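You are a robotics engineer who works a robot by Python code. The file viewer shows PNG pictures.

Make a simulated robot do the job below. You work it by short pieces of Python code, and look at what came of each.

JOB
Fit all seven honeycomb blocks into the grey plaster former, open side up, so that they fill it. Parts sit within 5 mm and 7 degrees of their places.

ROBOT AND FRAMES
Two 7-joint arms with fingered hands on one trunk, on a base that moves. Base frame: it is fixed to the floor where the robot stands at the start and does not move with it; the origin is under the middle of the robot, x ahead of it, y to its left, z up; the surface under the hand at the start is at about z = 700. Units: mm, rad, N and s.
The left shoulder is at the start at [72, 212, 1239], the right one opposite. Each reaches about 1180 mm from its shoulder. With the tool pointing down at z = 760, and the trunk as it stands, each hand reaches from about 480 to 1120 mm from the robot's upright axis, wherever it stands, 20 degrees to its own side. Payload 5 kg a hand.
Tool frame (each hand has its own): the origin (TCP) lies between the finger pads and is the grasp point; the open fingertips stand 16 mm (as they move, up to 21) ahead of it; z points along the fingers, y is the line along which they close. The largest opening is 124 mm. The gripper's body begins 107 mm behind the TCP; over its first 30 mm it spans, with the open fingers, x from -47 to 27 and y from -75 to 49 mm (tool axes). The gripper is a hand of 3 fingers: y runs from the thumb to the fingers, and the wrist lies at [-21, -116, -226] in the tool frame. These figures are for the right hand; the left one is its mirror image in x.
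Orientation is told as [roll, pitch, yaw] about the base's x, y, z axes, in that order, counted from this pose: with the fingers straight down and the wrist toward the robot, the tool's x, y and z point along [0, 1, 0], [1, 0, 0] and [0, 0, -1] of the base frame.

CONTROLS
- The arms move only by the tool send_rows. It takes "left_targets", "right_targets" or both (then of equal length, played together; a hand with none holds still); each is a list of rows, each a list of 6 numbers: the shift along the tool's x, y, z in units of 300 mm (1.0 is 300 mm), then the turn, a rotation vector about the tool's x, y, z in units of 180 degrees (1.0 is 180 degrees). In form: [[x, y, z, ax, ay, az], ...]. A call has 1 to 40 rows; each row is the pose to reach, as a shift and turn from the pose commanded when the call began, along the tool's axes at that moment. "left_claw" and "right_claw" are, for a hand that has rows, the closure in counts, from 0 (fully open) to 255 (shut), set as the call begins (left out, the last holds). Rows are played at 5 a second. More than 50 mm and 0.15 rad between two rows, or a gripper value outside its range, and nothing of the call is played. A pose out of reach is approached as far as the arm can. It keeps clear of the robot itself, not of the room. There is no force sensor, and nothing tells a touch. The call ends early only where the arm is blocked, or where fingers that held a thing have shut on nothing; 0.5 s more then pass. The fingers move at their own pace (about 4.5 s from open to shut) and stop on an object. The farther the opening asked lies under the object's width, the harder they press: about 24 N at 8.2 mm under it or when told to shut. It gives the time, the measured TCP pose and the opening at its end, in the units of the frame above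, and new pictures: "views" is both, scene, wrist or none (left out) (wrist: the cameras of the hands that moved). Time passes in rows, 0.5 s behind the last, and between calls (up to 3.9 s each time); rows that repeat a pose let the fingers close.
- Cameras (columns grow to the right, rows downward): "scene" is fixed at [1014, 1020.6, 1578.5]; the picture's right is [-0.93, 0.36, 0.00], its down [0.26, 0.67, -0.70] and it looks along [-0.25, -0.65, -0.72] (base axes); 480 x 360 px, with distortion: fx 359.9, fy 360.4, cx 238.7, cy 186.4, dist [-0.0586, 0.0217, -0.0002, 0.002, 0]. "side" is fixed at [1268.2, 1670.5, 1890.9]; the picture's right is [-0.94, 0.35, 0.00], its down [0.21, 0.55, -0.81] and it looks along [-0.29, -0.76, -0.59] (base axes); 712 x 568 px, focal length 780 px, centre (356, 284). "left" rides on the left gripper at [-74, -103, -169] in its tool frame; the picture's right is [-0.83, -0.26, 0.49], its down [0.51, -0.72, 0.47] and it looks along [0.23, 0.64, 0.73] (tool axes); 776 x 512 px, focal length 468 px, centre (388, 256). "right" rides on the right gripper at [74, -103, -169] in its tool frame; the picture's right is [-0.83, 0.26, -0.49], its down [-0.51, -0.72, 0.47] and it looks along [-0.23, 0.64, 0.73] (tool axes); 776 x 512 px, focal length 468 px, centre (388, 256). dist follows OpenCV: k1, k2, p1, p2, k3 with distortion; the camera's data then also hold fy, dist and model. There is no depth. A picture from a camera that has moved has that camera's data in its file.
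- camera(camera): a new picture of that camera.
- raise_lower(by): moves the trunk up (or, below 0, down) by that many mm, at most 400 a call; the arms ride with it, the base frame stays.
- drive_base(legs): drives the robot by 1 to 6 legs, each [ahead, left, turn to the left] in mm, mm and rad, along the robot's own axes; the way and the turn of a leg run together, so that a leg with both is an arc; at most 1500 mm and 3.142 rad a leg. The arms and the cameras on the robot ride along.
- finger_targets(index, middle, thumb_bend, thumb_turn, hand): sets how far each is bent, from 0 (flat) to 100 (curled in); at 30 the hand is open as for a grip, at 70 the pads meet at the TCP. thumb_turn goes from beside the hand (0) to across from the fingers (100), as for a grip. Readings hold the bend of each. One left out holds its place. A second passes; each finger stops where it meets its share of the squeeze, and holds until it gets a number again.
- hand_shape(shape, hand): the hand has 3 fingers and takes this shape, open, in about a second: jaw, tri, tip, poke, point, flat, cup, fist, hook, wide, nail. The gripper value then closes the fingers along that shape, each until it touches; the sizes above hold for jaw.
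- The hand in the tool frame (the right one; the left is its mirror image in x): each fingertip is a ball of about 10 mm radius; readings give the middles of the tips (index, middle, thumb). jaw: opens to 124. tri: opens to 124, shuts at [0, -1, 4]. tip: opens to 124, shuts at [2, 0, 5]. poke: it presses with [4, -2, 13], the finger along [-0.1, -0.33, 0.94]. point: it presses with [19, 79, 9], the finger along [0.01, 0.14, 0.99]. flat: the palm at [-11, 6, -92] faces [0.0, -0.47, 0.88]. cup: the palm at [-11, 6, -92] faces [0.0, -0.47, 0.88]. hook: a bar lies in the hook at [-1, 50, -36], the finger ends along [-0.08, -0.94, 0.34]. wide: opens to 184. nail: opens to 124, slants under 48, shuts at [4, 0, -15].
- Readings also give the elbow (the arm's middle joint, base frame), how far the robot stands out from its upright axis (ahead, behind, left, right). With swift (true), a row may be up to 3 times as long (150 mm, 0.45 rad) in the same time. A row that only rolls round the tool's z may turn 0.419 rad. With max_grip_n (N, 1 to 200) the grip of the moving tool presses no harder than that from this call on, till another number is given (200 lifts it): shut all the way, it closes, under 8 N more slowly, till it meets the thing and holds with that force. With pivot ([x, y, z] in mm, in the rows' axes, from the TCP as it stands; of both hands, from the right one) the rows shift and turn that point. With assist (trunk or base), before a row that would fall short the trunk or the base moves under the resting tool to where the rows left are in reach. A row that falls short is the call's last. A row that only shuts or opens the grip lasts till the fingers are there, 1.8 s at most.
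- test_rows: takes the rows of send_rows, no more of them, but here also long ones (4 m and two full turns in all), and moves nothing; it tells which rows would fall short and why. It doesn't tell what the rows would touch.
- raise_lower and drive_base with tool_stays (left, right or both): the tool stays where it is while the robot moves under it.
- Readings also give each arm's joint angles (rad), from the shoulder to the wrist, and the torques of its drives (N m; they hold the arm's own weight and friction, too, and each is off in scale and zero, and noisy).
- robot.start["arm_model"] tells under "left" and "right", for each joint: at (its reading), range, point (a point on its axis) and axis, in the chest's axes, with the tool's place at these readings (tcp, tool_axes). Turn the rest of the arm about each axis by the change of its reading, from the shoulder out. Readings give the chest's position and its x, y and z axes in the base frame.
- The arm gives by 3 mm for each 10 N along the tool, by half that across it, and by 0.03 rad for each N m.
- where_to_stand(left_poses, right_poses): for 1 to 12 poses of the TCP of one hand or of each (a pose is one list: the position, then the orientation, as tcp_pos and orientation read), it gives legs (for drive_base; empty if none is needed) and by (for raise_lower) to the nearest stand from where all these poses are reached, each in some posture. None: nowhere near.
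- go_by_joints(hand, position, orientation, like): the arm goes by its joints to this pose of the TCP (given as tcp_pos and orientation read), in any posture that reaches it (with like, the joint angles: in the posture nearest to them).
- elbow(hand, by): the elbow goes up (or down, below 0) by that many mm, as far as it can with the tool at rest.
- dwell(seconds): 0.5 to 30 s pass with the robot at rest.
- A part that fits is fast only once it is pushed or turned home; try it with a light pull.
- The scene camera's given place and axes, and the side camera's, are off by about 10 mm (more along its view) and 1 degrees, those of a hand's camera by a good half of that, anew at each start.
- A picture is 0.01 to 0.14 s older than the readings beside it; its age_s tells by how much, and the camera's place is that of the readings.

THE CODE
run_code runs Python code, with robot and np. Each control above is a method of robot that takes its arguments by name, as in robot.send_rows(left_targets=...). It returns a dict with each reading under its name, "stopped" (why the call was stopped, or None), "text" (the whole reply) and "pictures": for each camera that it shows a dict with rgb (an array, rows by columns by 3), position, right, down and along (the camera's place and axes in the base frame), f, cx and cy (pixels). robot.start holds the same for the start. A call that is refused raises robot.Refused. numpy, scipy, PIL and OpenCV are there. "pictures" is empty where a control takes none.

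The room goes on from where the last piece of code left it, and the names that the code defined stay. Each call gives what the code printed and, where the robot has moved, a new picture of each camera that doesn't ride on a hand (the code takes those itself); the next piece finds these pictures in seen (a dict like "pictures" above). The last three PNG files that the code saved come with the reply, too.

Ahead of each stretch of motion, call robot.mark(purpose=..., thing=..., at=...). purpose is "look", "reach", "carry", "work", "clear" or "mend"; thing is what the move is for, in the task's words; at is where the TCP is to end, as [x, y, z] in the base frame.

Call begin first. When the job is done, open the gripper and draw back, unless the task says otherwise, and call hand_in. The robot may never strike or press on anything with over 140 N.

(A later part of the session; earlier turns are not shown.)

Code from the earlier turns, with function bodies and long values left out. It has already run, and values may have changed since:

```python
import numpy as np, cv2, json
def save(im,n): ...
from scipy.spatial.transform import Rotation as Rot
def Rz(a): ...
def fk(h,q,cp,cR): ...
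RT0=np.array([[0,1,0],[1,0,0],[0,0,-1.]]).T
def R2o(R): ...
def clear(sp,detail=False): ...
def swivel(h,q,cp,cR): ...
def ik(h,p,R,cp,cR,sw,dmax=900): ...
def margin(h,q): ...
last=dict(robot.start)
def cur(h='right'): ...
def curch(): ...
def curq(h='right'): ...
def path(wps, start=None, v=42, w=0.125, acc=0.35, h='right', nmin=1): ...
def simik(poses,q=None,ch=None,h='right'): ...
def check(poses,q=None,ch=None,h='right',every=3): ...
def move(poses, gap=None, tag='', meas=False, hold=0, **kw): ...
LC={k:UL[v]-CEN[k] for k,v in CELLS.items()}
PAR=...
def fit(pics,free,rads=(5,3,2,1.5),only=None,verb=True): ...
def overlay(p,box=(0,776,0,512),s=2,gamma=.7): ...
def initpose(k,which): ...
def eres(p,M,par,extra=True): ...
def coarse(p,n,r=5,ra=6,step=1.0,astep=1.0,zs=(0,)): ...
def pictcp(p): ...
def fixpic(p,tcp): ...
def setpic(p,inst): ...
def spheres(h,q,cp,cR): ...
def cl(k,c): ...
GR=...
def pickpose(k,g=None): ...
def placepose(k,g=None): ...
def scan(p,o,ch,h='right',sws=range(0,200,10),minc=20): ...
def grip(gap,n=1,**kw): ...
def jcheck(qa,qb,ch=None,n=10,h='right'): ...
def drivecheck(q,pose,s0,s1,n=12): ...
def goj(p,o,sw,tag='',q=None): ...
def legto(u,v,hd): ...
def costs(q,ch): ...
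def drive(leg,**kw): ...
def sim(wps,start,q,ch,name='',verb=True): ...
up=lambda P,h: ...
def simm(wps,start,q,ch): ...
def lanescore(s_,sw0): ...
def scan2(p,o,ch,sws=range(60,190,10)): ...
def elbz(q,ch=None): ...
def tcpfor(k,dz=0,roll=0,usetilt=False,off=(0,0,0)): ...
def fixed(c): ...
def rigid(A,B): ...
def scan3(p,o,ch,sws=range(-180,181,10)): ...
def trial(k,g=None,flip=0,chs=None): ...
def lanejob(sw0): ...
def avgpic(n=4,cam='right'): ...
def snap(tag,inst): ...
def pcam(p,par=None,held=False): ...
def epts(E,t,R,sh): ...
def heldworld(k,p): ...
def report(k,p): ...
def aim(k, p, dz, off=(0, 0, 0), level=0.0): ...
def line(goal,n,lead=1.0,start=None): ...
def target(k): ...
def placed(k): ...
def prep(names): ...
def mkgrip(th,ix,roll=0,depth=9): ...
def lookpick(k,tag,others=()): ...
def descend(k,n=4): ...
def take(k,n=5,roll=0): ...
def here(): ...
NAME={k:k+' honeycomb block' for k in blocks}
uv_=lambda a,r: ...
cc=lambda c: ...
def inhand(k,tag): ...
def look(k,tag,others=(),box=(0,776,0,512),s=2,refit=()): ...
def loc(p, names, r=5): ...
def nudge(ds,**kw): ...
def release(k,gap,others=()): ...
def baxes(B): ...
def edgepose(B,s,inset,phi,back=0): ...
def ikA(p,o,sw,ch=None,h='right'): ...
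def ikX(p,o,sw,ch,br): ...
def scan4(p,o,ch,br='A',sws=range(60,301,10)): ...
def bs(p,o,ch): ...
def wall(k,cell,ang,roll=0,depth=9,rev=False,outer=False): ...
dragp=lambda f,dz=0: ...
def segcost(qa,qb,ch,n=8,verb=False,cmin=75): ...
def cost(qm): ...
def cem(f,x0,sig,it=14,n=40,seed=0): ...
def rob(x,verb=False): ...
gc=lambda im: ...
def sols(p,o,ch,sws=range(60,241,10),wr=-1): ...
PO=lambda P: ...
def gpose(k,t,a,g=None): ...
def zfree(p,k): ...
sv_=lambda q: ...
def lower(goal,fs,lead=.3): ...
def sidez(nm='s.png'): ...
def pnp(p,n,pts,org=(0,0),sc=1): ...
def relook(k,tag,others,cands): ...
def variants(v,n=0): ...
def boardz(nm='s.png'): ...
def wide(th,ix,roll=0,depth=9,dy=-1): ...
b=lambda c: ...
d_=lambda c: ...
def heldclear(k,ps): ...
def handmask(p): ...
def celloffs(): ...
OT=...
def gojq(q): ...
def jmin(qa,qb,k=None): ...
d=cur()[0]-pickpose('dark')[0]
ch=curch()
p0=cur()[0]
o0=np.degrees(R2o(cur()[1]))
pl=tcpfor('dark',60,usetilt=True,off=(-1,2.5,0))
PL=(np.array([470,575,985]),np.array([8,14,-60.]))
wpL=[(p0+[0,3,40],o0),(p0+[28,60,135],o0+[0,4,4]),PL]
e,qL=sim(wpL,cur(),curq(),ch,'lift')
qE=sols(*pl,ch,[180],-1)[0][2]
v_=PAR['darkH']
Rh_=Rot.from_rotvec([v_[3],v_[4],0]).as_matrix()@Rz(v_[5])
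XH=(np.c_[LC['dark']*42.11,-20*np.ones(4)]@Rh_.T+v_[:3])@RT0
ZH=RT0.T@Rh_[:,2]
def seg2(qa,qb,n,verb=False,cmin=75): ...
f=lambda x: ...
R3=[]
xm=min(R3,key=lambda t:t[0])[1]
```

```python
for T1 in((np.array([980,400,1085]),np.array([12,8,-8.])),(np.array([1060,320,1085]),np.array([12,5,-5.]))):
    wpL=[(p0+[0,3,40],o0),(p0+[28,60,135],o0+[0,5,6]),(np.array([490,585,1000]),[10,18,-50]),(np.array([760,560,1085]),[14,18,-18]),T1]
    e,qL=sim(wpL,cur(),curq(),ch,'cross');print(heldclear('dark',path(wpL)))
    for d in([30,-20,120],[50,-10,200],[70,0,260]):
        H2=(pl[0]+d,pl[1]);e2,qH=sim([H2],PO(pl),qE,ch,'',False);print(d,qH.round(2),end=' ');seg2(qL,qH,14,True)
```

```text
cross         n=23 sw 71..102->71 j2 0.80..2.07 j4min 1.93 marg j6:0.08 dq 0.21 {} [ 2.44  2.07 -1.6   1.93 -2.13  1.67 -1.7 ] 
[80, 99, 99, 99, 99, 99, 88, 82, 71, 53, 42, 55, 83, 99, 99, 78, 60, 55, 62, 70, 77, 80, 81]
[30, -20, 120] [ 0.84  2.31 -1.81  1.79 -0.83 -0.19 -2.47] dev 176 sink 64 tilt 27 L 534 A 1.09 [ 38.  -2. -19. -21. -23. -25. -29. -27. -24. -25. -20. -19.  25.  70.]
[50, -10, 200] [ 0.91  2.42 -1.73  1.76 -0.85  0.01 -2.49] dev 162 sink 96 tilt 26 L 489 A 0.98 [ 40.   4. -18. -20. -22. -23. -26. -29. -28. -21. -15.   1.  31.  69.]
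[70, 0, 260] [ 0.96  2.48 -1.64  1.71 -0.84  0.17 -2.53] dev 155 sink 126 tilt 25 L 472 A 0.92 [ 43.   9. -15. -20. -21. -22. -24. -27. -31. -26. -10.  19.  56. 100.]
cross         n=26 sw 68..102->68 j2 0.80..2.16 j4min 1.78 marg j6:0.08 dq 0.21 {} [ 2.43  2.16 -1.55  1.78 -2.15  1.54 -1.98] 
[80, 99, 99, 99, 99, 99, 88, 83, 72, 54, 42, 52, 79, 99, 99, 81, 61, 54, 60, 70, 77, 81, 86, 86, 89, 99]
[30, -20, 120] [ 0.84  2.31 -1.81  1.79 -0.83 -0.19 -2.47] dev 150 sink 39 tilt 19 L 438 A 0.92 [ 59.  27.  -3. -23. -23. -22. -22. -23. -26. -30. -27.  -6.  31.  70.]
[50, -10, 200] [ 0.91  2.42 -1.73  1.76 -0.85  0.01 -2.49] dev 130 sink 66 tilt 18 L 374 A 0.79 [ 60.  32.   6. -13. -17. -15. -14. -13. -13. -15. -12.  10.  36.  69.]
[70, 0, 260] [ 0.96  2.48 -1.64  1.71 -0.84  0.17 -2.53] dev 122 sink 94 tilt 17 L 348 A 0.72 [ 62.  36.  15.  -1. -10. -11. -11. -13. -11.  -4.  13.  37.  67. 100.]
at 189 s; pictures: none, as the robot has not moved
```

```python
T0=(np.array([560,610,1050]),np.array([12,16,-38.]))
wpL=[(p0+[0,3,40],o0),(p0+[28,60,135],o0+[0,5,6]),(np.array([470,585,985]),[11,14,-53]),T0]
e,qL=sim(wpL,cur(),curq(),ch,'lift');print(heldclear('dark',path(wpL)))
for T1 in((np.array([800,560,1100]),np.array([10,8,-20.])),(np.array([930,460,1100]),np.array([10,4,-15.]))):
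  for sw in(110,125,140):
    for s in sols(*T1,ch,[sw],1):
        if s[2][1]<1.57: continue
        print(sw,s[2].round(2),end=' ');seg2(qL,s[2],14,True)
        wp2=[(np.array([1040,250,1075]),[11,2,-6]),(pl[0]+[20,-10,160],pl[1]),pl];e2,q2=sim(wp2,PO(T1),s[2],ch,'   on');ps=path(wp2,start=PO(T1));print('     ',min(heldclear('dark',ps)),min(float(sv_(x[0])[-1]) for x in simik(ps,s[2])));sim([up(pl,-60)],e2,q2,ch,'   down')
```

```text
lift          n=12 sw 92..102->92 j2 0.79..1.30 j4min 2.26 marg j6:0.07 dq 0.19 {} [ 2.39  1.3  -1.82  2.3  -1.64  1.94  0.04] 
[80, 99, 99, 99, 99, 99, 90, 86, 82, 75, 71, 73]
110 [ 0.8   1.98 -0.39  2.09 -1.75  1.53 -0.84] dev 76 sink 50 tilt 26 L 319 A 0.64 [62. 52. 44. 40. 42. 51. 57. 70. 81. 75. 66. 63. 71. 87.]
   on         n=20 sw 111..128->120 j2 2.01..2.51 j4min 1.80 marg j2:0.06 dq 0.12 {'wall': (-1, 19, 'r19')} [ 1.88  2.41 -2.07  1.8  -2.41  0.52 -1.54] 
      36 0.122
   down       n=3 sw 118..119->118 j2 2.39..2.41 j4min 1.73 marg j2:0.16 dq 0.07 {'wall': (-1, 19, 'r0'), 'b2': (40, 9, 'r2')} [ 2.02  2.39 -2.2   1.73 -2.52  0.51 -1.51] 
125 [ 0.63  2.18 -0.39  2.09 -1.64  1.3  -0.81] dev 108 sink 72 tilt 29 L 384 A 0.84 [54. 39. 28. 26. 31. 34. 43. 57. 73. 62. 56. 57. 70. 88.]
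   on         n=20 sw 123..135->123 j2 2.19..2.50 j4min 1.80 marg j2:0.07 dq 0.14 {'wall': (5, 19, 'r19')} [ 1.83  2.39 -2.07  1.8  -2.44  0.49 -1.47] 
      36 0.105
   down       n=3 sw 121..122->121 j2 2.37..2.39 j4min 1.73 marg j2:0.18 dq 0.07 {'wall': (5, 19, 'r0'), 'b2': (40, 9, 'r2')} [ 1.98  2.37 -2.2   1.73 -2.55  0.49 -1.44] 
140 [ 0.5   2.39 -0.43  2.09 -1.52  1.07 -0.81] dev 141 sink 91 tilt 32 L 464 A 1.06 [47. 27. 15. 13. 19. 23. 35. 51. 63. 54. 49. 56. 72. 88.]
   on         n=20 sw 126..143->126 j2 2.37..2.50 j4min 1.80 marg j2:0.07 dq 0.15 {'wall': (11, 19, 'r19')} [ 1.79  2.37 -2.07  1.8  -2.47  0.47 -1.4 ] 
      36 0.084
   down       n=3 sw 123..125->123 j2 2.35..2.37 j4min 1.73 marg j2:0.20 dq 0.07 {'wall': (10, 19, 'r1'), 'b2': (40, 9, 'r2')} [ 1.94  2.35 -2.21  1.73 -2.58  0.47 -1.37] 
110 [ 1.23  2.1  -0.91  2.01 -1.87  1.35 -1.19] dev 86 sink 64 tilt 27 L 455 A 0.75 [62. 54. 52. 55. 65. 71. 74. 51. 29. 10. -3. 20. 57. 93.]
   on         n=16 sw 111..120->115 j2 2.13..2.52 j4min 1.80 marg j2:0.05 dq 0.11 {'wall': (-9, 19, 'r14')} [ 1.95  2.44 -2.06  1.8  -2.38  0.57 -1.63] 
      36 0.145
   down       n=3 sw 114..115->114 j2 2.42..2.44 j4min 1.73 marg j2:0.13 dq 0.06 {'wall': (-8, 19, 'r0'), 'b2': (40, 9, 'r2')} [ 2.08  2.42 -2.19  1.73 -2.49  0.55 -1.6 ] 
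125 [ 0.95  2.24 -0.82  2.01 -1.76  1.13 -1.13] dev 118 sink 95 tilt 30 L 499 A 0.90 [ 55.  44.  39.  42.  44.  53.  58.  39.  17.  -2. -16.  11.  53.  93.]
   on         n=16 sw 122..132->122 j2 2.26..2.50 j4min 1.80 marg j2:0.06 dq 0.14 {'wall': (3, 19, 'r15')} [ 1.85  2.4  -2.07  1.8  -2.43  0.5  -1.5 ] 
      36 0.111
   down       n=3 sw 120..121->120 j2 2.38..2.39 j4min 1.73 marg j2:0.17 dq 0.07 {'wall': (2, 19, 'r0'), 'b2': (40, 9, 'r2')} [ 2.    2.38 -2.2   1.73 -2.54  0.5  -1.46] 
140 [ 0.72  2.39 -0.8   2.01 -1.65  0.9  -1.1 ] dev 152 sink 122 tilt 33 L 557 A 1.09 [ 49.  33.  28.  18.  32.  43.  45.  30.   8.  -9. -22.   9.  54.  93.]
   on         n=16 sw 126..143->126 j2 2.37..2.50 j4min 1.80 marg j2:0.07 dq 0.15 {'wall': (11, 19, 'r15')} [ 1.79  2.37 -2.07  1.8  -2.47  0.47 -1.4 ] 
      36 0.084
   down       n=3 sw 123..125->123 j2 2.35..2.37 j4min 1.73 marg j2:0.20 dq 0.07 {'wall': (10, 19, 'r0'), 'b2': (40, 9, 'r2')} [ 1.94  2.35 -2.21  1.73 -2.58  0.47 -1.37]
at 189 s; pictures: none, as the robot has not moved
```

```python
R3=[]
for d in([45,-30,170],[90,-10,250]):
    H2=(pl[0]+d,pl[1]+[0,-6,0]);e2,qH=sim([H2],PO(pl),qE,ch,'up')
    f=lambda x:seg2(qL,x,14,cmin=65)+seg2(x,qH,10,cmin=65)+3e4*max(0,.25-margin('right',x))**2
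    x0=[s[2] for s in sols(np.array([1020,460,1230]),np.array([12,0,-15]),ch,[120],1) if s[2][1]>1.57][0];v,x=cem(f,x0,.13,it=20,n=36);R3.append((v,x,qH,H2));print(v,x)
    seg2(qL,x,24,True);seg2(x,qH,20,True)
v,xm,qH,H2=min(R3,key=lambda t:t[0]);jcheck(qL,xm,n=6);jcheck(xm,qH,n=6)
```

```text
up            n=6 sw 171..180->171 j2 2.11..2.37 j4min 1.81 marg j2:0.19 dq 0.06 {} [ 0.79  2.37 -1.8   1.82 -0.8  -0.27 -2.49] 
2980.5797144591147 [ 1.31   2.344 -0.578  1.302 -1.224  1.63  -1.784]
dev 171 sink 8 tilt 42 L 820 A 1.11 [ 67.  62.  60.  62.  68.  78.  93. 103.  86.  71.  58.  52.  57.  72.  94. 122. 127. 118. 111. 106. 103. 101. 102. 105.]
dev 168 sink 0 tilt 29 L 666 A 0.76 [110. 116. 121. 126. 132. 137. 142. 147. 152. 157. 152. 126. 100.  77.  55.  35.  23.  30.  53.  83.]
up            n=8 sw 161..179->161 j2 2.11..2.45 j4min 1.71 marg j2:0.12 dq 0.07 {} [ 0.88  2.45 -1.69  1.71 -0.84 -0.02 -2.5 ] 
1519.8769456031196 [ 1.365  2.195 -0.661  1.684 -1.515  1.625 -1.39 ]
dev 109 sink 9 tilt 32 L 606 A 0.69 [ 68.  64.  61.  61.  62.  67.  75.  87.  99. 100.  87.  75.  65.  61.  64.  75.  92. 114. 139. 134. 128. 124. 121. 120.]
dev 131 sink 10 tilt 21 L 511 A 0.87 [122. 124. 126. 128. 130. 132. 135. 137. 129. 115. 102.  89.  78.  69.  62.  58.  55.  62.  81. 107.]
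  0.00 [ 560.  610. 1050.] [ 12.  16. -38.] sw 92 {}
  0.17 [ 616.  606. 1041.] [  5.  22. -40.] sw 88 {}
  0.33 [ 692.  586. 1046.] [  2.  27. -42.] sw 86 {}
  0.50 [ 780.  546. 1070.] [  2.  30. -42.] sw 86 {}
  0.67 [ 866.  491. 1121.] [  6.  30. -39.] sw 88 {}
  0.83 [ 937.  432. 1204.] [ 11.  26. -34.] sw 90 {}
  1.00 [ 979.  384. 1318.] [ 16.  18. -27.] sw 94 {}
  0.00 [ 979.  384. 1318.] [ 16.  18. -27.] sw 94 {}
  0.17 [ 993.  396. 1238.] [ 15.  20. -18.] sw 105 {}
  0.33 [1010.  384. 1166.] [ 16.  21. -10.] sw 117 {}
  0.50 [1031.  347. 1107.] [17. 19. -5.] sw 128 {}
  0.67 [1060.  288. 1065.] [18. 14. -3.] sw 139 {}
  0.83 [1092.  204. 1045.] [17.  5. -2.] sw 150 {}
  1.00 [1122.  100. 1055.] [12. -6. -3.] sw 161 {}
at 189 s; pictures: none, as the robot has not moved
```

```python
T0=(np.array([590,610,1075]),np.array([14,16,-30.]))
wpL=[(p0+[0,3,40],o0),(p0+[28,60,135],o0+[0,5,6]),(np.array([470,585,985]),[11,14,-50]),T0]
e,qL=sim(wpL,cur(),curq(),ch,'lift');print(heldclear('dark',path(wpL)))
T1=(np.array([810,560,1140]),np.array([12,8,-15.]));T2=(np.array([1080,200,1085]),np.array([12,0,-5.]))
for sw in(118,130):
    q1=[s[2] for s in sols(*T1,ch,[sw],1) if s[2][1]>1.57][0];print(sw,q1.round(2),end=' ');seg2(qL,q1,14,True)
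    e2,q2=sim([T2],PO(T1),q1,ch,'   on');print(heldclear('dark',path([T2],start=PO(T1))))
    for d in([0,0,0],[15,-15,50],[30,-20,100]):
        H2=(pl[0]+d,pl[1])
        for s in sols(*H2,ch,[180],-1): print(d,s[2].round(2),end=' ');seg2(q2,s[2],14,True)
```

```text
lift          n=13 sw 90..102->90 j2 0.79..1.38 j4min 2.26 marg j6:0.06 dq 0.19 {} [ 2.44  1.38 -1.8   2.3  -1.71  1.95 -0.18] 
[80, 99, 99, 99, 99, 99, 88, 85, 81, 76, 75, 84, 99]
118 [ 0.78  2.14 -0.42  2.08 -1.66  1.35 -0.94] dev 97 sink 57 tilt 27 L 345 A 0.69 [ 75.  62.  55.  55.  58.  65.  74.  84.  73.  65.  67.  81. 101. 123.]
   on         n=13 sw 118..126->126 j2 2.16..2.45 j4min 1.80 marg j2:0.12 dq 0.12 {} [ 1.34  2.45 -1.43  1.8  -1.7   0.65 -1.82] 
[99, 99, 99, 99, 99, 99, 99, 99, 99, 99, 86, 84, 84]
[0, 0, 0] [ 0.68  2.08 -1.81  1.8  -0.64 -0.44 -2.55] dev 98 sink 0 tilt 12 L 371 A 0.55 [ 58.  33.   8. -15. -29. -23. -16. -10. -10. -15.  -3.  17.  37.  62.]
[15, -15, 50] [ 0.68  2.17 -1.81  1.79 -0.8  -0.38 -2.4 ] dev 82 sink 0 tilt 10 L 315 A 0.44 [ 61.  38.  16.  -4. -24. -26. -21. -16. -11.  -5.   6.  24.  45.  69.]
[30, -20, 100] [ 0.65  2.24 -1.79  1.78 -0.99 -0.33 -2.2 ] dev 65 sink 0 tilt 8 L 259 A 0.32 [ 64.  45.  27.  10.  -7. -21. -24. -20. -11.   1.  16.  33.  52.  73.]
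130 [ 0.66  2.3  -0.44  2.08 -1.57  1.17 -0.93] dev 124 sink 74 tilt 30 L 405 A 0.86 [ 68.  51.  42.  43.  43.  50.  63.  74.  63.  56.  62.  80. 103. 123.]
   on         n=13 sw 130..133->132 j2 2.31..2.47 j4min 1.80 marg j2:0.10 dq 0.11 {} [ 1.22  2.46 -1.43  1.8  -1.64  0.55 -1.81] 
[99, 99, 99, 99, 99, 99, 99, 99, 99, 99, 86, 84, 84]
[0, 0, 0] [ 0.68  2.08 -1.81  1.8  -0.64 -0.44 -2.55] dev 85 sink 0 tilt 11 L 354 A 0.49 [ 58.  33.   9. -14. -26. -20. -14.  -7. -10.  -9.   5.  23.  40.  62.]
[15, -15, 50] [ 0.68  2.17 -1.81  1.79 -0.8  -0.38 -2.4 ] dev 71 sink 0 tilt 9 L 301 A 0.38 [ 61.  39.  18.  -2. -21. -25. -20. -15. -10.  -2.  11.  28.  47.  69.]
[30, -20, 100] [ 0.65  2.24 -1.79  1.78 -0.99 -0.33 -2.2 ] dev 56 sink 0 tilt 7 L 247 A 0.27 [ 65.  46.  29.  12.  -4. -18. -23. -15.  -5.   7.  21.  36.  54.  73.]
at 189 s; pictures: none, as the robot has not moved
```

```python
T1=(np.array([800,590,1150]),np.array([12,8,-15.]))
q1=[s[2] for s in sols(*T1,ch,[124],1) if s[2][1]>1.57][0];print(q1.round(2),end=' ');seg2(qL,q1,14,True)
for P2 in([1100,100,1090],[1130,110,1090],[1150,120,1070]):
    T2=(np.array(P2),np.array([12,0,-5.]));wp2=[(np.array([1010,380,1120]),[12,3,-9]),T2]
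    e2,q2=sim(wp2,PO(T1),q1,ch,'   on');print(min(heldclear('dark',path(wp2,start=PO(T1)))))
    for d in([0,0,0],[15,-15,50]):
        H2=(pl[0]+d,pl[1])
        for s in sols(*H2,ch,[180],-1): print(d,s[2].round(2),end=' ');seg2(q2,s[2],14,True)
```

```text
[ 0.63  2.21 -0.31  2.04 -1.59  1.29 -0.92] dev 119 sink 61 tilt 28 L 386 A 0.80 [ 72.  58.  50.  53.  55.  66.  78.  77.  67.  63.  73.  92. 114. 134.]
   on         n=16 sw 124..128->125 j2 2.21..2.52 j4min 1.70 marg j2:0.04 dq 0.11 {'wall': (45, 19, 'r15')} [ 1.42  2.52 -1.54  1.7  -1.52  0.59 -2.13] 
99
[0, 0, 0] [ 0.68  2.08 -1.81  1.8  -0.64 -0.44 -2.55] dev 94 sink 0 tilt 8 L 364 A 0.41 [ 59.  67.  41.  18.  -3. -11.  -4.   2.   3.   9.  18.  31.  45.  62.]
[15, -15, 50] [ 0.68  2.17 -1.81  1.79 -0.8  -0.38 -2.4 ] dev 76 sink 0 tilt 6 L 297 A 0.30 [59. 73. 55. 35. 17.  3. -0.  3.  9. 17. 26. 38. 52. 69.]
   on         n=16 sw 124..128->124 j2 2.21..2.46 j4min 1.62 marg j2:0.10 dq 0.12 {'wall': (52, 19, 'r15')} [ 1.42  2.46 -1.52  1.62 -1.49  0.61 -2.17] 
99
[0, 0, 0] [ 0.68  2.08 -1.81  1.8  -0.64 -0.44 -2.55] dev 96 sink 0 tilt 7 L 373 A 0.40 [66. 76. 52. 31. 15.  9. 13.  8.  3. 10. 19. 32. 46. 62.]
[15, -15, 50] [ 0.68  2.17 -1.81  1.79 -0.8  -0.38 -2.4 ] dev 77 sink 0 tilt 5 L 306 A 0.30 [65. 79. 64. 45. 28. 16. 12. 15. 19. 24. 32. 41. 54. 69.]
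   on         n=16 sw 124..128->125 j2 2.21..2.40 j4min 1.56 marg j2:0.16 dq 0.11 {} [ 1.42  2.4  -1.54  1.56 -1.49  0.59 -2.17] 
99
[0, 0, 0] [ 0.68  2.08 -1.81  1.8  -0.64 -0.44 -2.55] dev 92 sink 0 tilt 7 L 359 A 0.39 [74. 75. 54. 36. 25. 23. 24.  9.  9. 14. 23. 34. 48. 62.]
[15, -15, 50] [ 0.68  2.17 -1.81  1.79 -0.8  -0.38 -2.4 ] dev 73 sink 0 tilt 5 L 293 A 0.29 [73. 83. 64. 47. 34. 26. 24. 25. 27. 31. 36. 44. 55. 69.]
at 189 s; pictures: none, as the robot has not moved
```

```python
R3=[]
for P2 in([1130,60,920],[1160,80,960]):
    H2=(np.array(P2,float),pl[1]+[0,-12,0]);e2,qH=sim([(pl[0]+[25,-15,45],pl[1]+[0,-3,0]),H2],PO(pl),qE,ch,'up')
    f=lambda x:seg2(qL,x,16,cmin=68)+seg2(x,qH,10,cmin=68)+3e4*max(0,.25-margin('right',x))**2
    v,x=cem(f,[1.3,2.1,-.7,1.5,-1.5,1.3,-1.5],.13,it=20,n=36);R3.append((v,x,qH,H2));print(v,x)
    seg2(qL,x,24,True);seg2(x,qH,20,True)
v,xm,qH,H2=min(R3,key=lambda t:t[0]);jcheck(qL,xm,n=6);jcheck(xm,qH,n=6)
```

```text
up            n=6 sw 177..180->177 j2 2.10..2.20 j4min 1.68 marg j2:0.37 dq 0.04 {} [ 0.77  2.2  -1.88  1.68 -0.75 -0.44 -2.5 ] 
1834.6480214876703 [ 1.23   1.702 -0.555  1.028 -1.586  1.218 -2.393]
dev 106 sink 7 tilt 35 L 642 A 1.14 [101. 112. 124. 138. 152. 144. 129. 114. 100.  86.  75.  69.  70.  78.  93. 105. 120. 136. 151. 169. 188. 209. 230. 250.]
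dev 149 sink 28 tilt 16 L 653 A 0.69 [238. 223. 208. 193. 179. 166. 154. 143. 135. 129. 124. 112.  98.  86.  71.  66.  64.  77.  99. 123.]
up            n=7 sw 173..180->173 j2 2.10..2.24 j4min 1.62 marg j2:0.33 dq 0.04 {} [ 0.78  2.24 -1.8   1.62 -0.78 -0.32 -2.48] 
1461.5434848504256 [ 2.565  2.154 -1.606  1.329 -1.856  1.345 -2.35 ]
dev 144 sink 0 tilt 31 L 749 A 0.74 [102. 113. 127. 141. 136. 117. 100.  85.  73.  68.  69.  75.  85.  98. 106. 114. 118. 120. 119. 118. 117. 115. 107.  99.]
dev 74 sink 29 tilt 22 L 270 A 0.66 [ 89.  80.  73.  67.  63.  61.  61.  62.  65.  71.  70.  69.  68.  70.  73.  79.  88. 100. 114. 130.]
  0.00 [ 590.  610. 1075.] [ 14.  16. -30.] sw 90 {}
  0.17 [ 669.  630. 1091.] [ 12.  23. -25.] sw 85 {}
  0.33 [ 768.  625. 1107.] [ 15.  27. -19.] sw 80 {}
  0.50 [ 877.  587. 1114.] [ 20.  29. -12.] sw 74 {}
  0.67 [ 986.  512. 1105.] [25. 27. -5.] sw 70 {}
  0.83 [1084.  403. 1078.] [27. 22. -1.] sw 65 {}
  1.00 [1156.  263. 1028.] [27. 16.  1.] sw 62 {}
  0.00 [1156.  263. 1028.] [27. 16.  1.] sw 62 {}
  0.17 [1153.  273. 1004.] [25. 12.  5.] sw 80 {'wall': (71, 19)}
  0.33 [1144.  270.  976.] [24.  9.  8.] sw 99 {'wall': (61, 19)}
  0.50 [1138.  249.  950.] [23.  6.  7.] sw 117 {'b2': (86, 8), 'wall': (71, 19)}
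  0.67 [1138.  209.  933.] [21.  2.  5.] sw 136 {'b2': (72, 8)}
  0.83 [1146.  151.  934.] [17. -3.  1.] sw 154 {'b2': (90, 8)}
  1.00 [1160.   80.  960.] [ 12. -12.  -3.] sw 173 {}
at 189 s; pictures: none, as the robot has not moved
```

```python
robot.mark(purpose='carry',thing=NAME['dark'],at=tcpfor('dark',0,usetilt=True)[0].tolist())
vB=PAR['darkH'].copy()
nudge([(0,0,8),(2,3,30),(6,10,55)])
p=inhand('dark','dark lifted');dv=PAR['darkH']-vB;print(dv[:3],np.degrees(dv[3:]))
assert np.abs(dv[:3]).max()<2.5 and np.abs(dv[3:]).max()<.06
wpL=[(p0+[28,60,135],o0+[0,6,8]),(np.array([470,585,985]),[12,16,-48]),T0]
e,q=sim(wpL,cur(),curq(),ch,'lift');ps=path(wpL,acc=.25);assert min(heldclear('dark',ps))>60
move(ps,meas=True)
ch=curch();seg2(curq(),xm,24,True)
p_,R,_,_=fk('right',xm,*ch);sw=np.degrees(swivel('right',xm,*ch))
for d in(-5,5):
    y=min(ik('right',p_,R,*ch,np.radians(sw+d),dmax=915),key=lambda y:np.abs(y-xm).sum());print(y.round(2));seg2(curq(),y,24,True);seg2(y,qH,14,True)
```

```text
t 190.4 stopped None tcp [379.0, 445.0, 787.4] ori [ 11.75   0.   -77.64] gap 44.2 [[0.1, 32.9, 5.0], [-12.5, -2.3, -70.7], [-0.1, -33.6, 3.0]] [55.0, 100.0, 56.0, 100.0]
  q [ 1.888  0.831 -2.035  2.297 -1.504  1.62   1.251] sw 101.4 clear {} chest [ 121.7  172.6 1248.1] base [118.1, 117.5, 1.477] tq [28.37, 2.67, 7.19, 9.27, 1.17, 1.0, 0.35]
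  coarse darkH 64 3.37 [0. 0. 0.] 0.0
  dark lifted {'darkH': (55, 0.14)}
   darkH [ 18.25   6.53   8.26 -12.42   0.89   1.33] +- [0.18 0.15 0.35 0.24 0.19 0.08]
[ 0.36   0.033 -0.167] [-0.563  0.52  -0.017]
lift          n=12 sw 90..101->90 j2 0.84..1.38 j4min 2.30 marg j6:0.06 dq 0.18 {} [ 2.44  1.38 -1.81  2.3  -1.71  1.95 -0.18] 
t 193.3 stopped None tcp [591.0, 610.3, 1075.3] ori [ 13.69  15.87 -30.08] gap 43.6 [[0.1, 32.9, 5.0], [-12.5, -2.3, -70.7], [-0.1, -33.6, 3.0]] [55.0, 100.0, 56.0, 100.0]
  q [ 2.45   1.379 -1.815  2.295 -1.703  1.951 -0.182] sw 89.6 clear {} chest [ 121.1  172.4 1246.7] base [118.0, 117.6, 1.477] tq [21.11, -7.84, 9.64, -1.33, -0.95, 0.72, 0.29]
dev 143 sink 0 tilt 31 L 747 A 0.75 [101. 113. 126. 140. 135. 117.  99.  84.  72.  66.  66.  72.  83.  95. 103. 111. 115. 117. 117. 116. 115. 113. 107.  99.]
[ 2.66  2.16 -1.61  1.33 -1.92  1.4  -2.37]
dev 153 sink 0 tilt 29 L 758 A 0.70 [103. 116. 131. 148. 136. 120. 105.  92.  84.  82.  86.  93. 104. 115. 123. 129. 132. 132. 129. 126. 122. 118. 113. 107.]
dev 76 sink 30 tilt 22 L 274 A 0.68 [ 92.  79.  68.  62.  59.  61.  66.  68.  68.  69.  76.  89. 107. 131.]
[ 2.47  2.15 -1.6   1.33 -1.79  1.29 -2.34]
dev 135 sink 0 tilt 32 L 738 A 0.80 [ 99. 109. 120. 133. 134. 115.  96.  77.  61.  50.  47.  51.  61.  75.  84.  93.  98. 102. 103. 105. 106. 107.  99.  89.]
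dev 72 sink 28 tilt 22 L 265 A 0.64 [ 78.  70.  64.  62.  63.  67.  71.  70.  69.  72.  79.  91. 109. 131.]
at 193 s; pictures: scene, side, w.png
```

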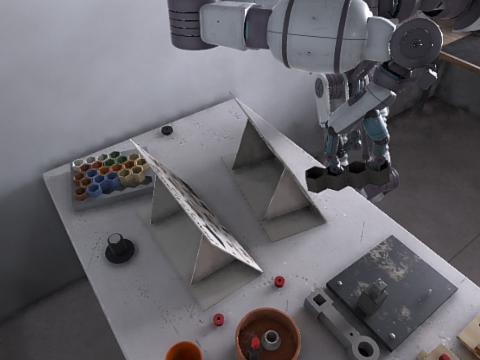

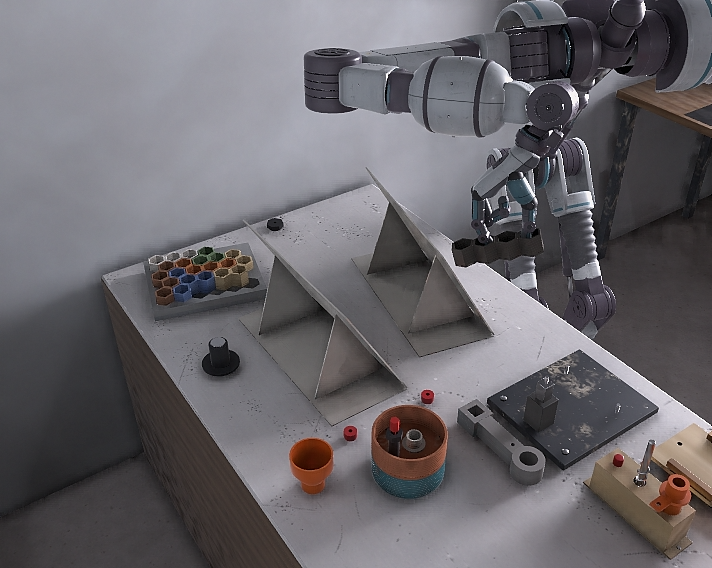

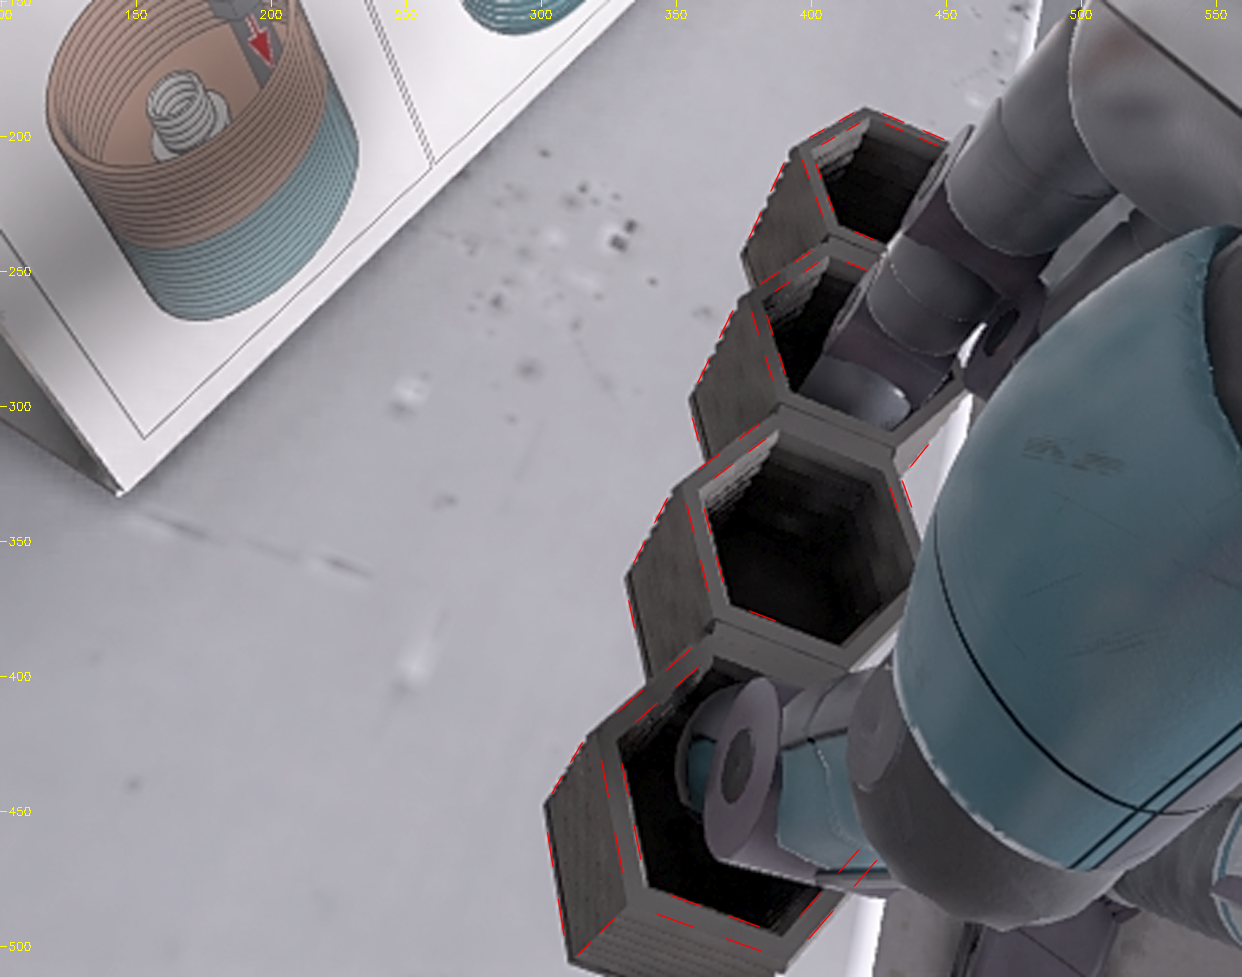

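```python
gojq(xm);assert not last['stopped']
ch=curch();sw=np.degrees(swivel('right',qH,*ch));cs=[]
for d in(-5,0,5):
    y=min(ik('right',*PO(H2),*ch,np.radians(sw+d),dmax=915),key=lambda y:np.abs(y-qH).sum());cs.append(jmin(curq(),y,'dark'))
print(cs);assert min(cs)>40
goj(*H2,None,q=qH);assert not last['stopped']
vB=PAR['darkH'].copy();pl=tcpfor('dark',60,usetilt=True,off=(-1,2.5,0))
wp=[(pl[0]+[25,-15,45],pl[1]+[0,-3,0]),pl];ps=path(wp,v=32,acc=.25);q=check(ps,every=1);print(heldclear('dark',ps));e,q2=sim([up(pl,-60)],ps[-1],q,ch,'down');print(sv_(q2))
assert min(clear(spheres('right',x[0],*ch))[0] for x in simik(ps))>35 and margin('right',q2)>.2
move(ps,meas=True)
p=relook('dark','dark 60',OT,variants(vB)[:7]);save(overlay(p),'w.png')
```

```text
asked q [ 2.565  2.154 -1.606  1.329 -1.856  1.345 -2.35 ]
t 196.9 stopped None tcp [1156.1, 261.4, 1026.0] ori [26.59 16.44  1.38] gap 43.7 [[0.1, 32.9, 5.0], [-12.2, -1.3, -70.5], [-0.1, -33.6, 3.0]] [55.0, 100.0, 56.0, 100.0]
  q [ 2.436  2.154 -1.599  1.33  -1.768  1.267 -2.33 ] sw 68.9 clear {'wall': (87, 19)} chest [ 121.8  173.  1249.2] base [118.1, 117.6, 1.477] tq [-8.29, -12.99, 11.88, 7.79, 0.21, -1.35, 0.19]
[np.float64(60.577596089333724), np.float64(62.49531669658512), np.float64(64.09051139957734)]
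asked q [ 0.781  2.238 -1.804  1.622 -0.775 -0.323 -2.483]
t 203.3 stopped None tcp [1158.7, 80.2, 959.0] ori [ 12.09 -12.43  -2.92] gap 43.7 [[0.1, 32.9, 5.0], [-12.2, -1.3, -70.5], [-0.1, -33.6, 3.0]] [55.0, 100.0, 56.0, 100.0]
  q [ 0.744  2.231 -1.801  1.62  -0.819 -0.346 -2.412] sw 175.0 clear {} chest [ 122.1  172.9 1249. ] base [118.1, 117.6, 1.477] tq [-7.06, 33.7, 1.38, -13.69, 0.35, -1.53, 0.25]
   0 [1150.   80.  952.] q [ 0.73  2.23 -1.81  1.64 -0.81 -0.36 -2.42] sw 176 {} 
   1 [1135.   81.  940.] q [ 0.72  2.23 -1.81  1.68 -0.79 -0.38 -2.43] sw 177 {} 
   2 [1115.   83.  921.] q [ 0.71  2.21 -1.82  1.71 -0.78 -0.4  -2.44] sw 178 {} 
   3 [1095.   86.  899.] q [ 0.7   2.2  -1.82  1.75 -0.76 -0.43 -2.45] sw 179 {} 
   4 [1076.   90.  877.] q [ 0.68  2.17 -1.82  1.77 -0.74 -0.45 -2.46] sw 180 {} 
   5 [1059.   94.  853.] q [ 0.67  2.14 -1.82  1.79 -0.72 -0.46 -2.47] sw -179 {'b2': (87, 8)} 
   6 [1045.  100.  831.] q [ 0.66  2.11 -1.81  1.8  -0.69 -0.47 -2.49] sw -179 {'b2': (78, 8)} 
   7 [1036.  106.  814.] q [ 0.65  2.09 -1.8   1.8  -0.67 -0.48 -2.5 ] sw -178 {'b2': (71, 8)} 
   8 [1031.  110.  805.] q [ 0.64  2.07 -1.8   1.8  -0.66 -0.48 -2.51] sw -178 {'b2': (66, 8)} 
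[99, 99, 99, 99, 87, 78, 70, 64, 62]
down          n=3 sw -178..-176->-176 j2 1.95..2.04 j4min 1.73 marg j7:0.48 dq 0.06 {'b2': (42, 9, 'r2')} [ 0.64  1.95 -1.81  1.73 -0.62 -0.53 -2.52] 
[1.963 1.755 1.364 0.363 0.284 0.142]
t 205.6 stopped None tcp [1033.9, 108.9, 805.7] ori [12.43 -0.69 -3.21] gap 43.1 [[1.0, 30.5, 5.3], [-12.2, -1.3, -70.5], [0.9, -34.2, 2.7]] [55.0, 100.0, 57.0, 100.0]
  q [ 0.627  2.077 -1.785  1.801 -0.674 -0.473 -2.484] sw -177.8 clear {'b2': (67, 8)} chest [ 121.2  171.5 1247.8] base [118.1, 117.6, 1.477] tq [-4.73, 34.11, -1.1, -8.06, 0.33, -1.47, 0.28]
[np.float64(40.0), np.float64(20.0), np.float64(22.9), np.float64(15.5), np.float64(14.0), np.float64(40.1), np.float64(40.0)]
  dark 60 {'darkH': (50, 0.11)}
   darkH [ 17.99   6.95   7.7  -11.87   0.54   1.51] +- [0.16 0.13 0.31 0.24 0.18 0.08]
  dark 60 {'former': (8, 0.27), 'greenP': (20, 0.08), 'creamP': (12, 0.15), 'brownP': (11, 0.07)}
   n_dark 60 [-2.72 -0.94 -0.89 -0.01 -0.02 -0.03] +- [0.44 0.45 0.43 0.08 0.08 0.06]
   greenP [1067.81  -11.06  754.46   -0.01    0.01   -1.03] +- [0.19 0.23 0.14 0.06 0.06 0.19]
   orangeP [1084.54   28.71  754.37    0.01   -0.05   -1.27] +- [0.3  0.3  0.15 0.06 0.06 0.29]
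   creamP [1011.7    47.86  754.55   -0.01    0.     -1.7 ] +- [0.19 0.21 0.14 0.06 0.06 0.17]
   whiteP [1152.25  -37.71  754.38    0.01    0.01   -2.31] +- [0.3  0.3  0.15 0.06 0.06 0.29]
   blueP [1133.43   71.97  754.61    0.02    0.     -1.51] +- [0.3  0.3  0.15 0.06 0.06 0.29]
   brownP [1185.85   51.49  754.62    0.08    0.02   -1.2 ] +- [0.27 0.23 0.15 0.06 0.06 0.26]
   placed green [-0.39  0.22  0.07] [-0.01  0.01  0.63]
   placed orange [-0.59  0.96 -0.02] [ 0.01 -0.05  0.39]
   placed cream [-0.29 -0.25  0.18] [-0.01  0.   -0.05]
   placed white [ 0.56  0.31 -0.03] [ 0.01  0.01 -0.66]
   placed blue [-0.37  0.02  0.2 ] [0.02 0.   0.14]
   placed brown [-0.04 -0.72  0.2 ] [0.08 0.02 0.45]
dark top off [ 0.89  5.17 60.89] foot off [ 0.99  5.53 60.89] yaw off 0.05 lean [-0.16 -0.54] 
  feet [[1.0, 5.5, 60.7], [1.0, 5.5, 60.8], [1.0, 5.5, 60.9], [1.0, 5.6, 61.0]] 
  cmd-meas [-1.38  0.4   0.  ] [-0.24 -0.12 -0.04]
at 206 s; pictures: scene, side, w.png
```

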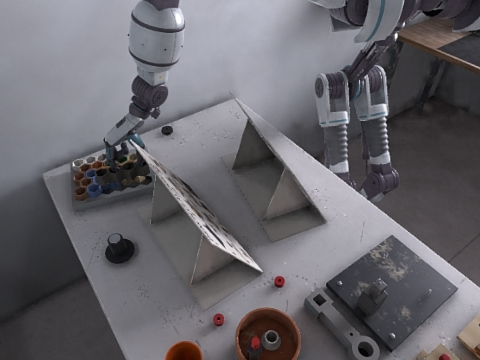

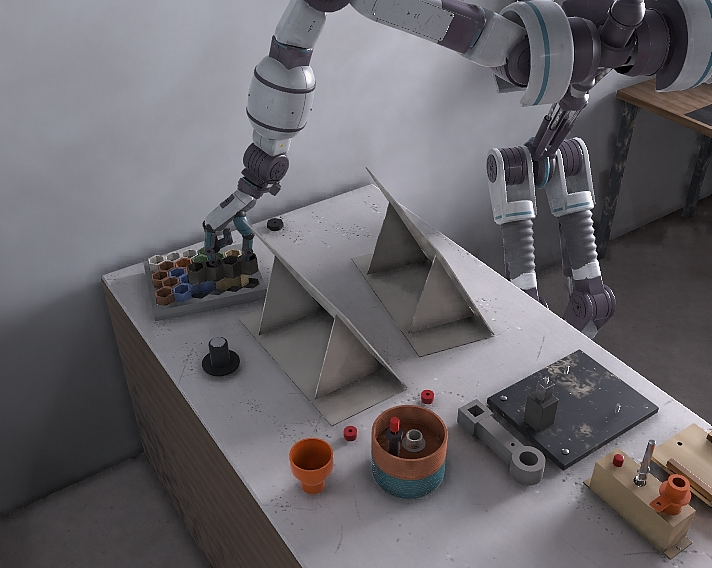

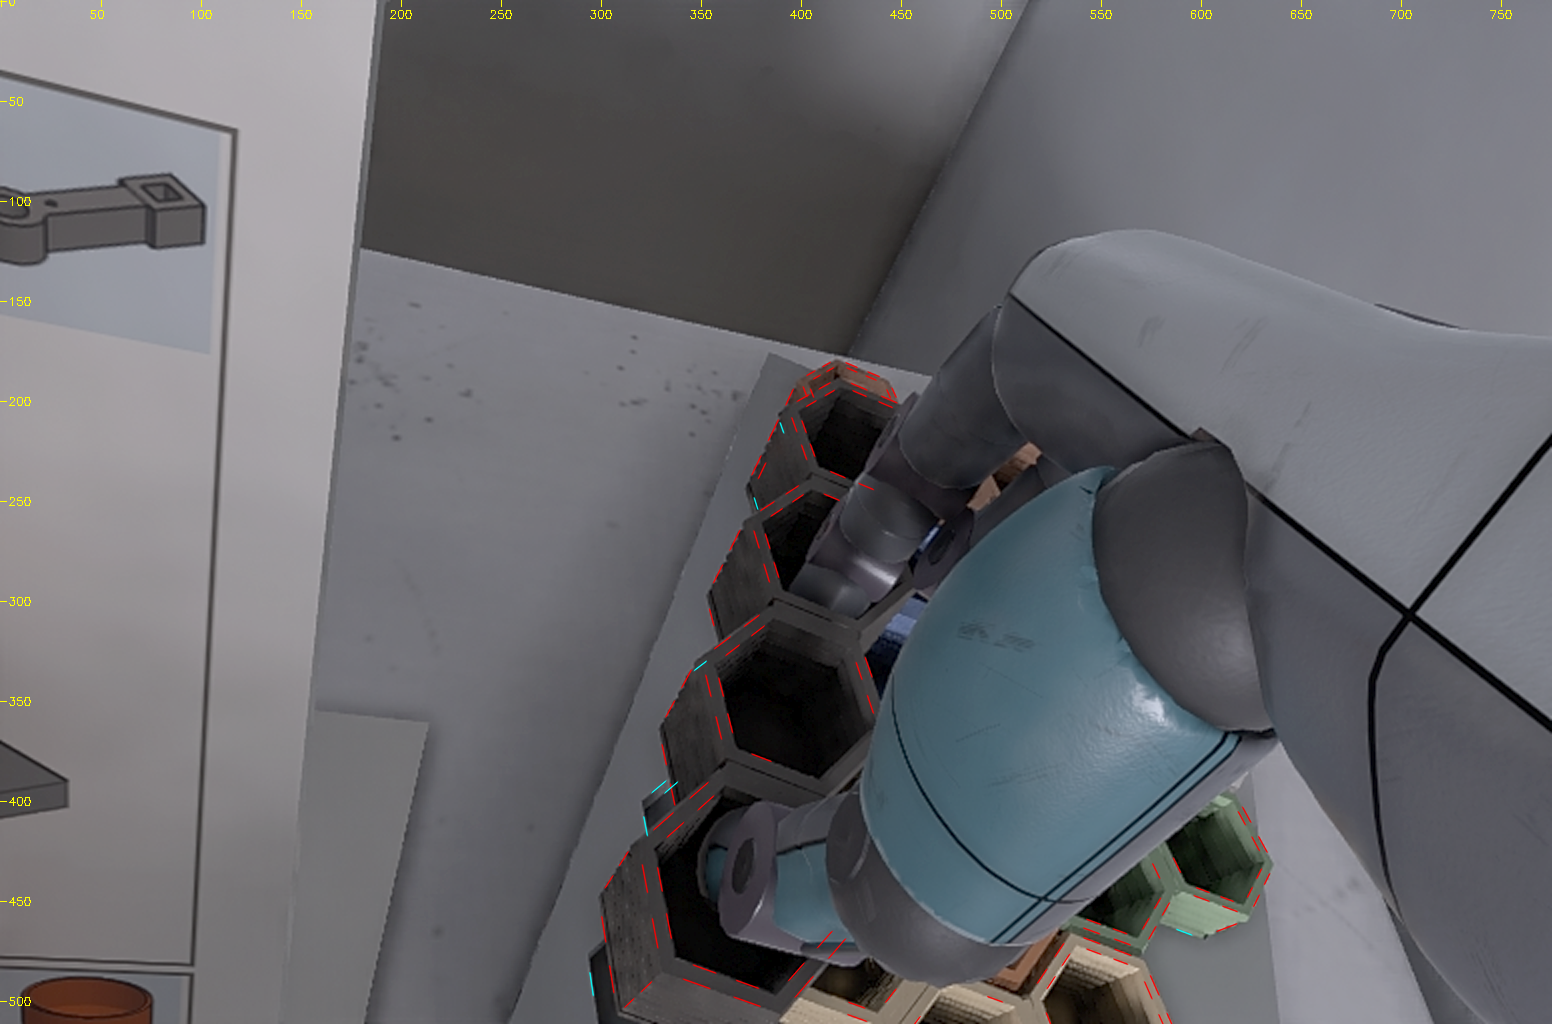

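```python
vB=PAR['darkH'].copy()
ps=[aim('dark',p,dz,o_,level=1) for dz,o_ in((56,(-.7,4,0)),(49,(-1.4,3.2,0)),(41,(-1.4,3,0)),(34,(-1.3,2.6,0)),(26,(-.1,.7,-.1)),(21.5,(.5,-.5,-.2)))];check(ps,every=9);move(ps)
p=relook('dark','dark 21',OT,variants(vB)[:7]);save(overlay(p,(230,720,130,512),3),'w.png')
```

```text
5 [1032.  104.  766.] q [ 0.61  2.   -1.79  1.76 -0.63 -0.51 -2.5 ] sw -176 {'b2': (52, 9)} 
t 207.2 stopped None tcp [1032.5, 104.1, 765.7] ori [11.69 -0.74 -3.55] gap 43.1 [[1.0, 30.5, 5.3], [-12.2, -1.3, -70.5], [0.9, -34.2, 2.7]] [55.0, 100.0, 57.0, 100.0]
  q [ 0.618  1.997 -1.799  1.758 -0.63  -0.51  -2.51 ] sw -175.9 clear {'b2': (54, 9)} chest [ 121.   171.6 1248.2] base [118.1, 117.6, 1.477] tq [-4.33, 34.62, -1.63, -6.76, 0.29, -1.34, 0.25]
[np.float64(39.7), np.float64(41.0), np.float64(39.5), np.float64(18.5), np.float64(15.0), np.float64(39.8), np.float64(41.1)]
  dark 21 {'darkH': (54, 0.1)}
   darkH [ 17.82   7.08   7.87 -11.53   0.61   1.66] +- [0.16 0.14 0.32 0.24 0.18 0.08]
  dark 21 {'former': (12, 0.12), 'greenP': (9, 0.1), 'orangeP': (1, 0.08), 'creamP': (14, 0.09), 'blueP': (13, 0.06), 'brownP': (25, 0.07)}
   n_dark 21 [-1.26 -1.44 -0.6   0.02  0.01  0.01] +- [0.36 0.4  0.29 0.07 0.07 0.06]
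   greenP [1067.94  -11.05  754.46   -0.01    0.01   -1.23] +- [0.19 0.23 0.14 0.06 0.06 0.24]
   orangeP [1084.51   28.65  754.38    0.01   -0.05   -1.2 ] +- [0.29 0.26 0.15 0.06 0.06 0.23]
   creamP [1011.63   47.95  754.56   -0.01    0.     -1.68] +- [0.21 0.2  0.14 0.06 0.06 0.24]
   whiteP [1152.25  -37.71  754.38    0.01    0.01   -2.31] +- [0.3  0.3  0.15 0.06 0.06 0.29]
   blueP [1133.52   71.93  754.64    0.03   -0.     -1.59] +- [0.25 0.18 0.14 0.06 0.06 0.25]
   brownP [1185.73   51.67  754.56    0.07    0.02   -1.08] +- [0.25 0.17 0.14 0.06 0.06 0.24]
   placed green [-0.27  0.23  0.07] [-0.01  0.01  0.42]
   placed orange [-0.62  0.9  -0.02] [ 0.01 -0.05  0.45]
   placed cream [-0.36 -0.16  0.18] [-0.01  0.   -0.02]
   placed white [ 0.56  0.31 -0.03] [ 0.01  0.01 -0.66]
   placed blue [-0.28 -0.03  0.23] [ 0.03 -0.    0.07]
   placed brown [-0.16 -0.53  0.14] [0.07 0.02 0.58]
dark top off [ 0.31 -0.76 21.6 ] foot off [ 0.42 -0.66 21.6 ] yaw off -0.18 lean [-0.17 -0.15] 
  feet [[0.4, -0.5, 21.4], [0.4, -0.6, 21.5], [0.4, -0.7, 21.7], [0.4, -0.9, 21.8]] 
  cmd-meas [-0.42 -0.48  0.73] [-0.03  0.06  0.07]
at 207 s; pictures: scene, side, w.png
```

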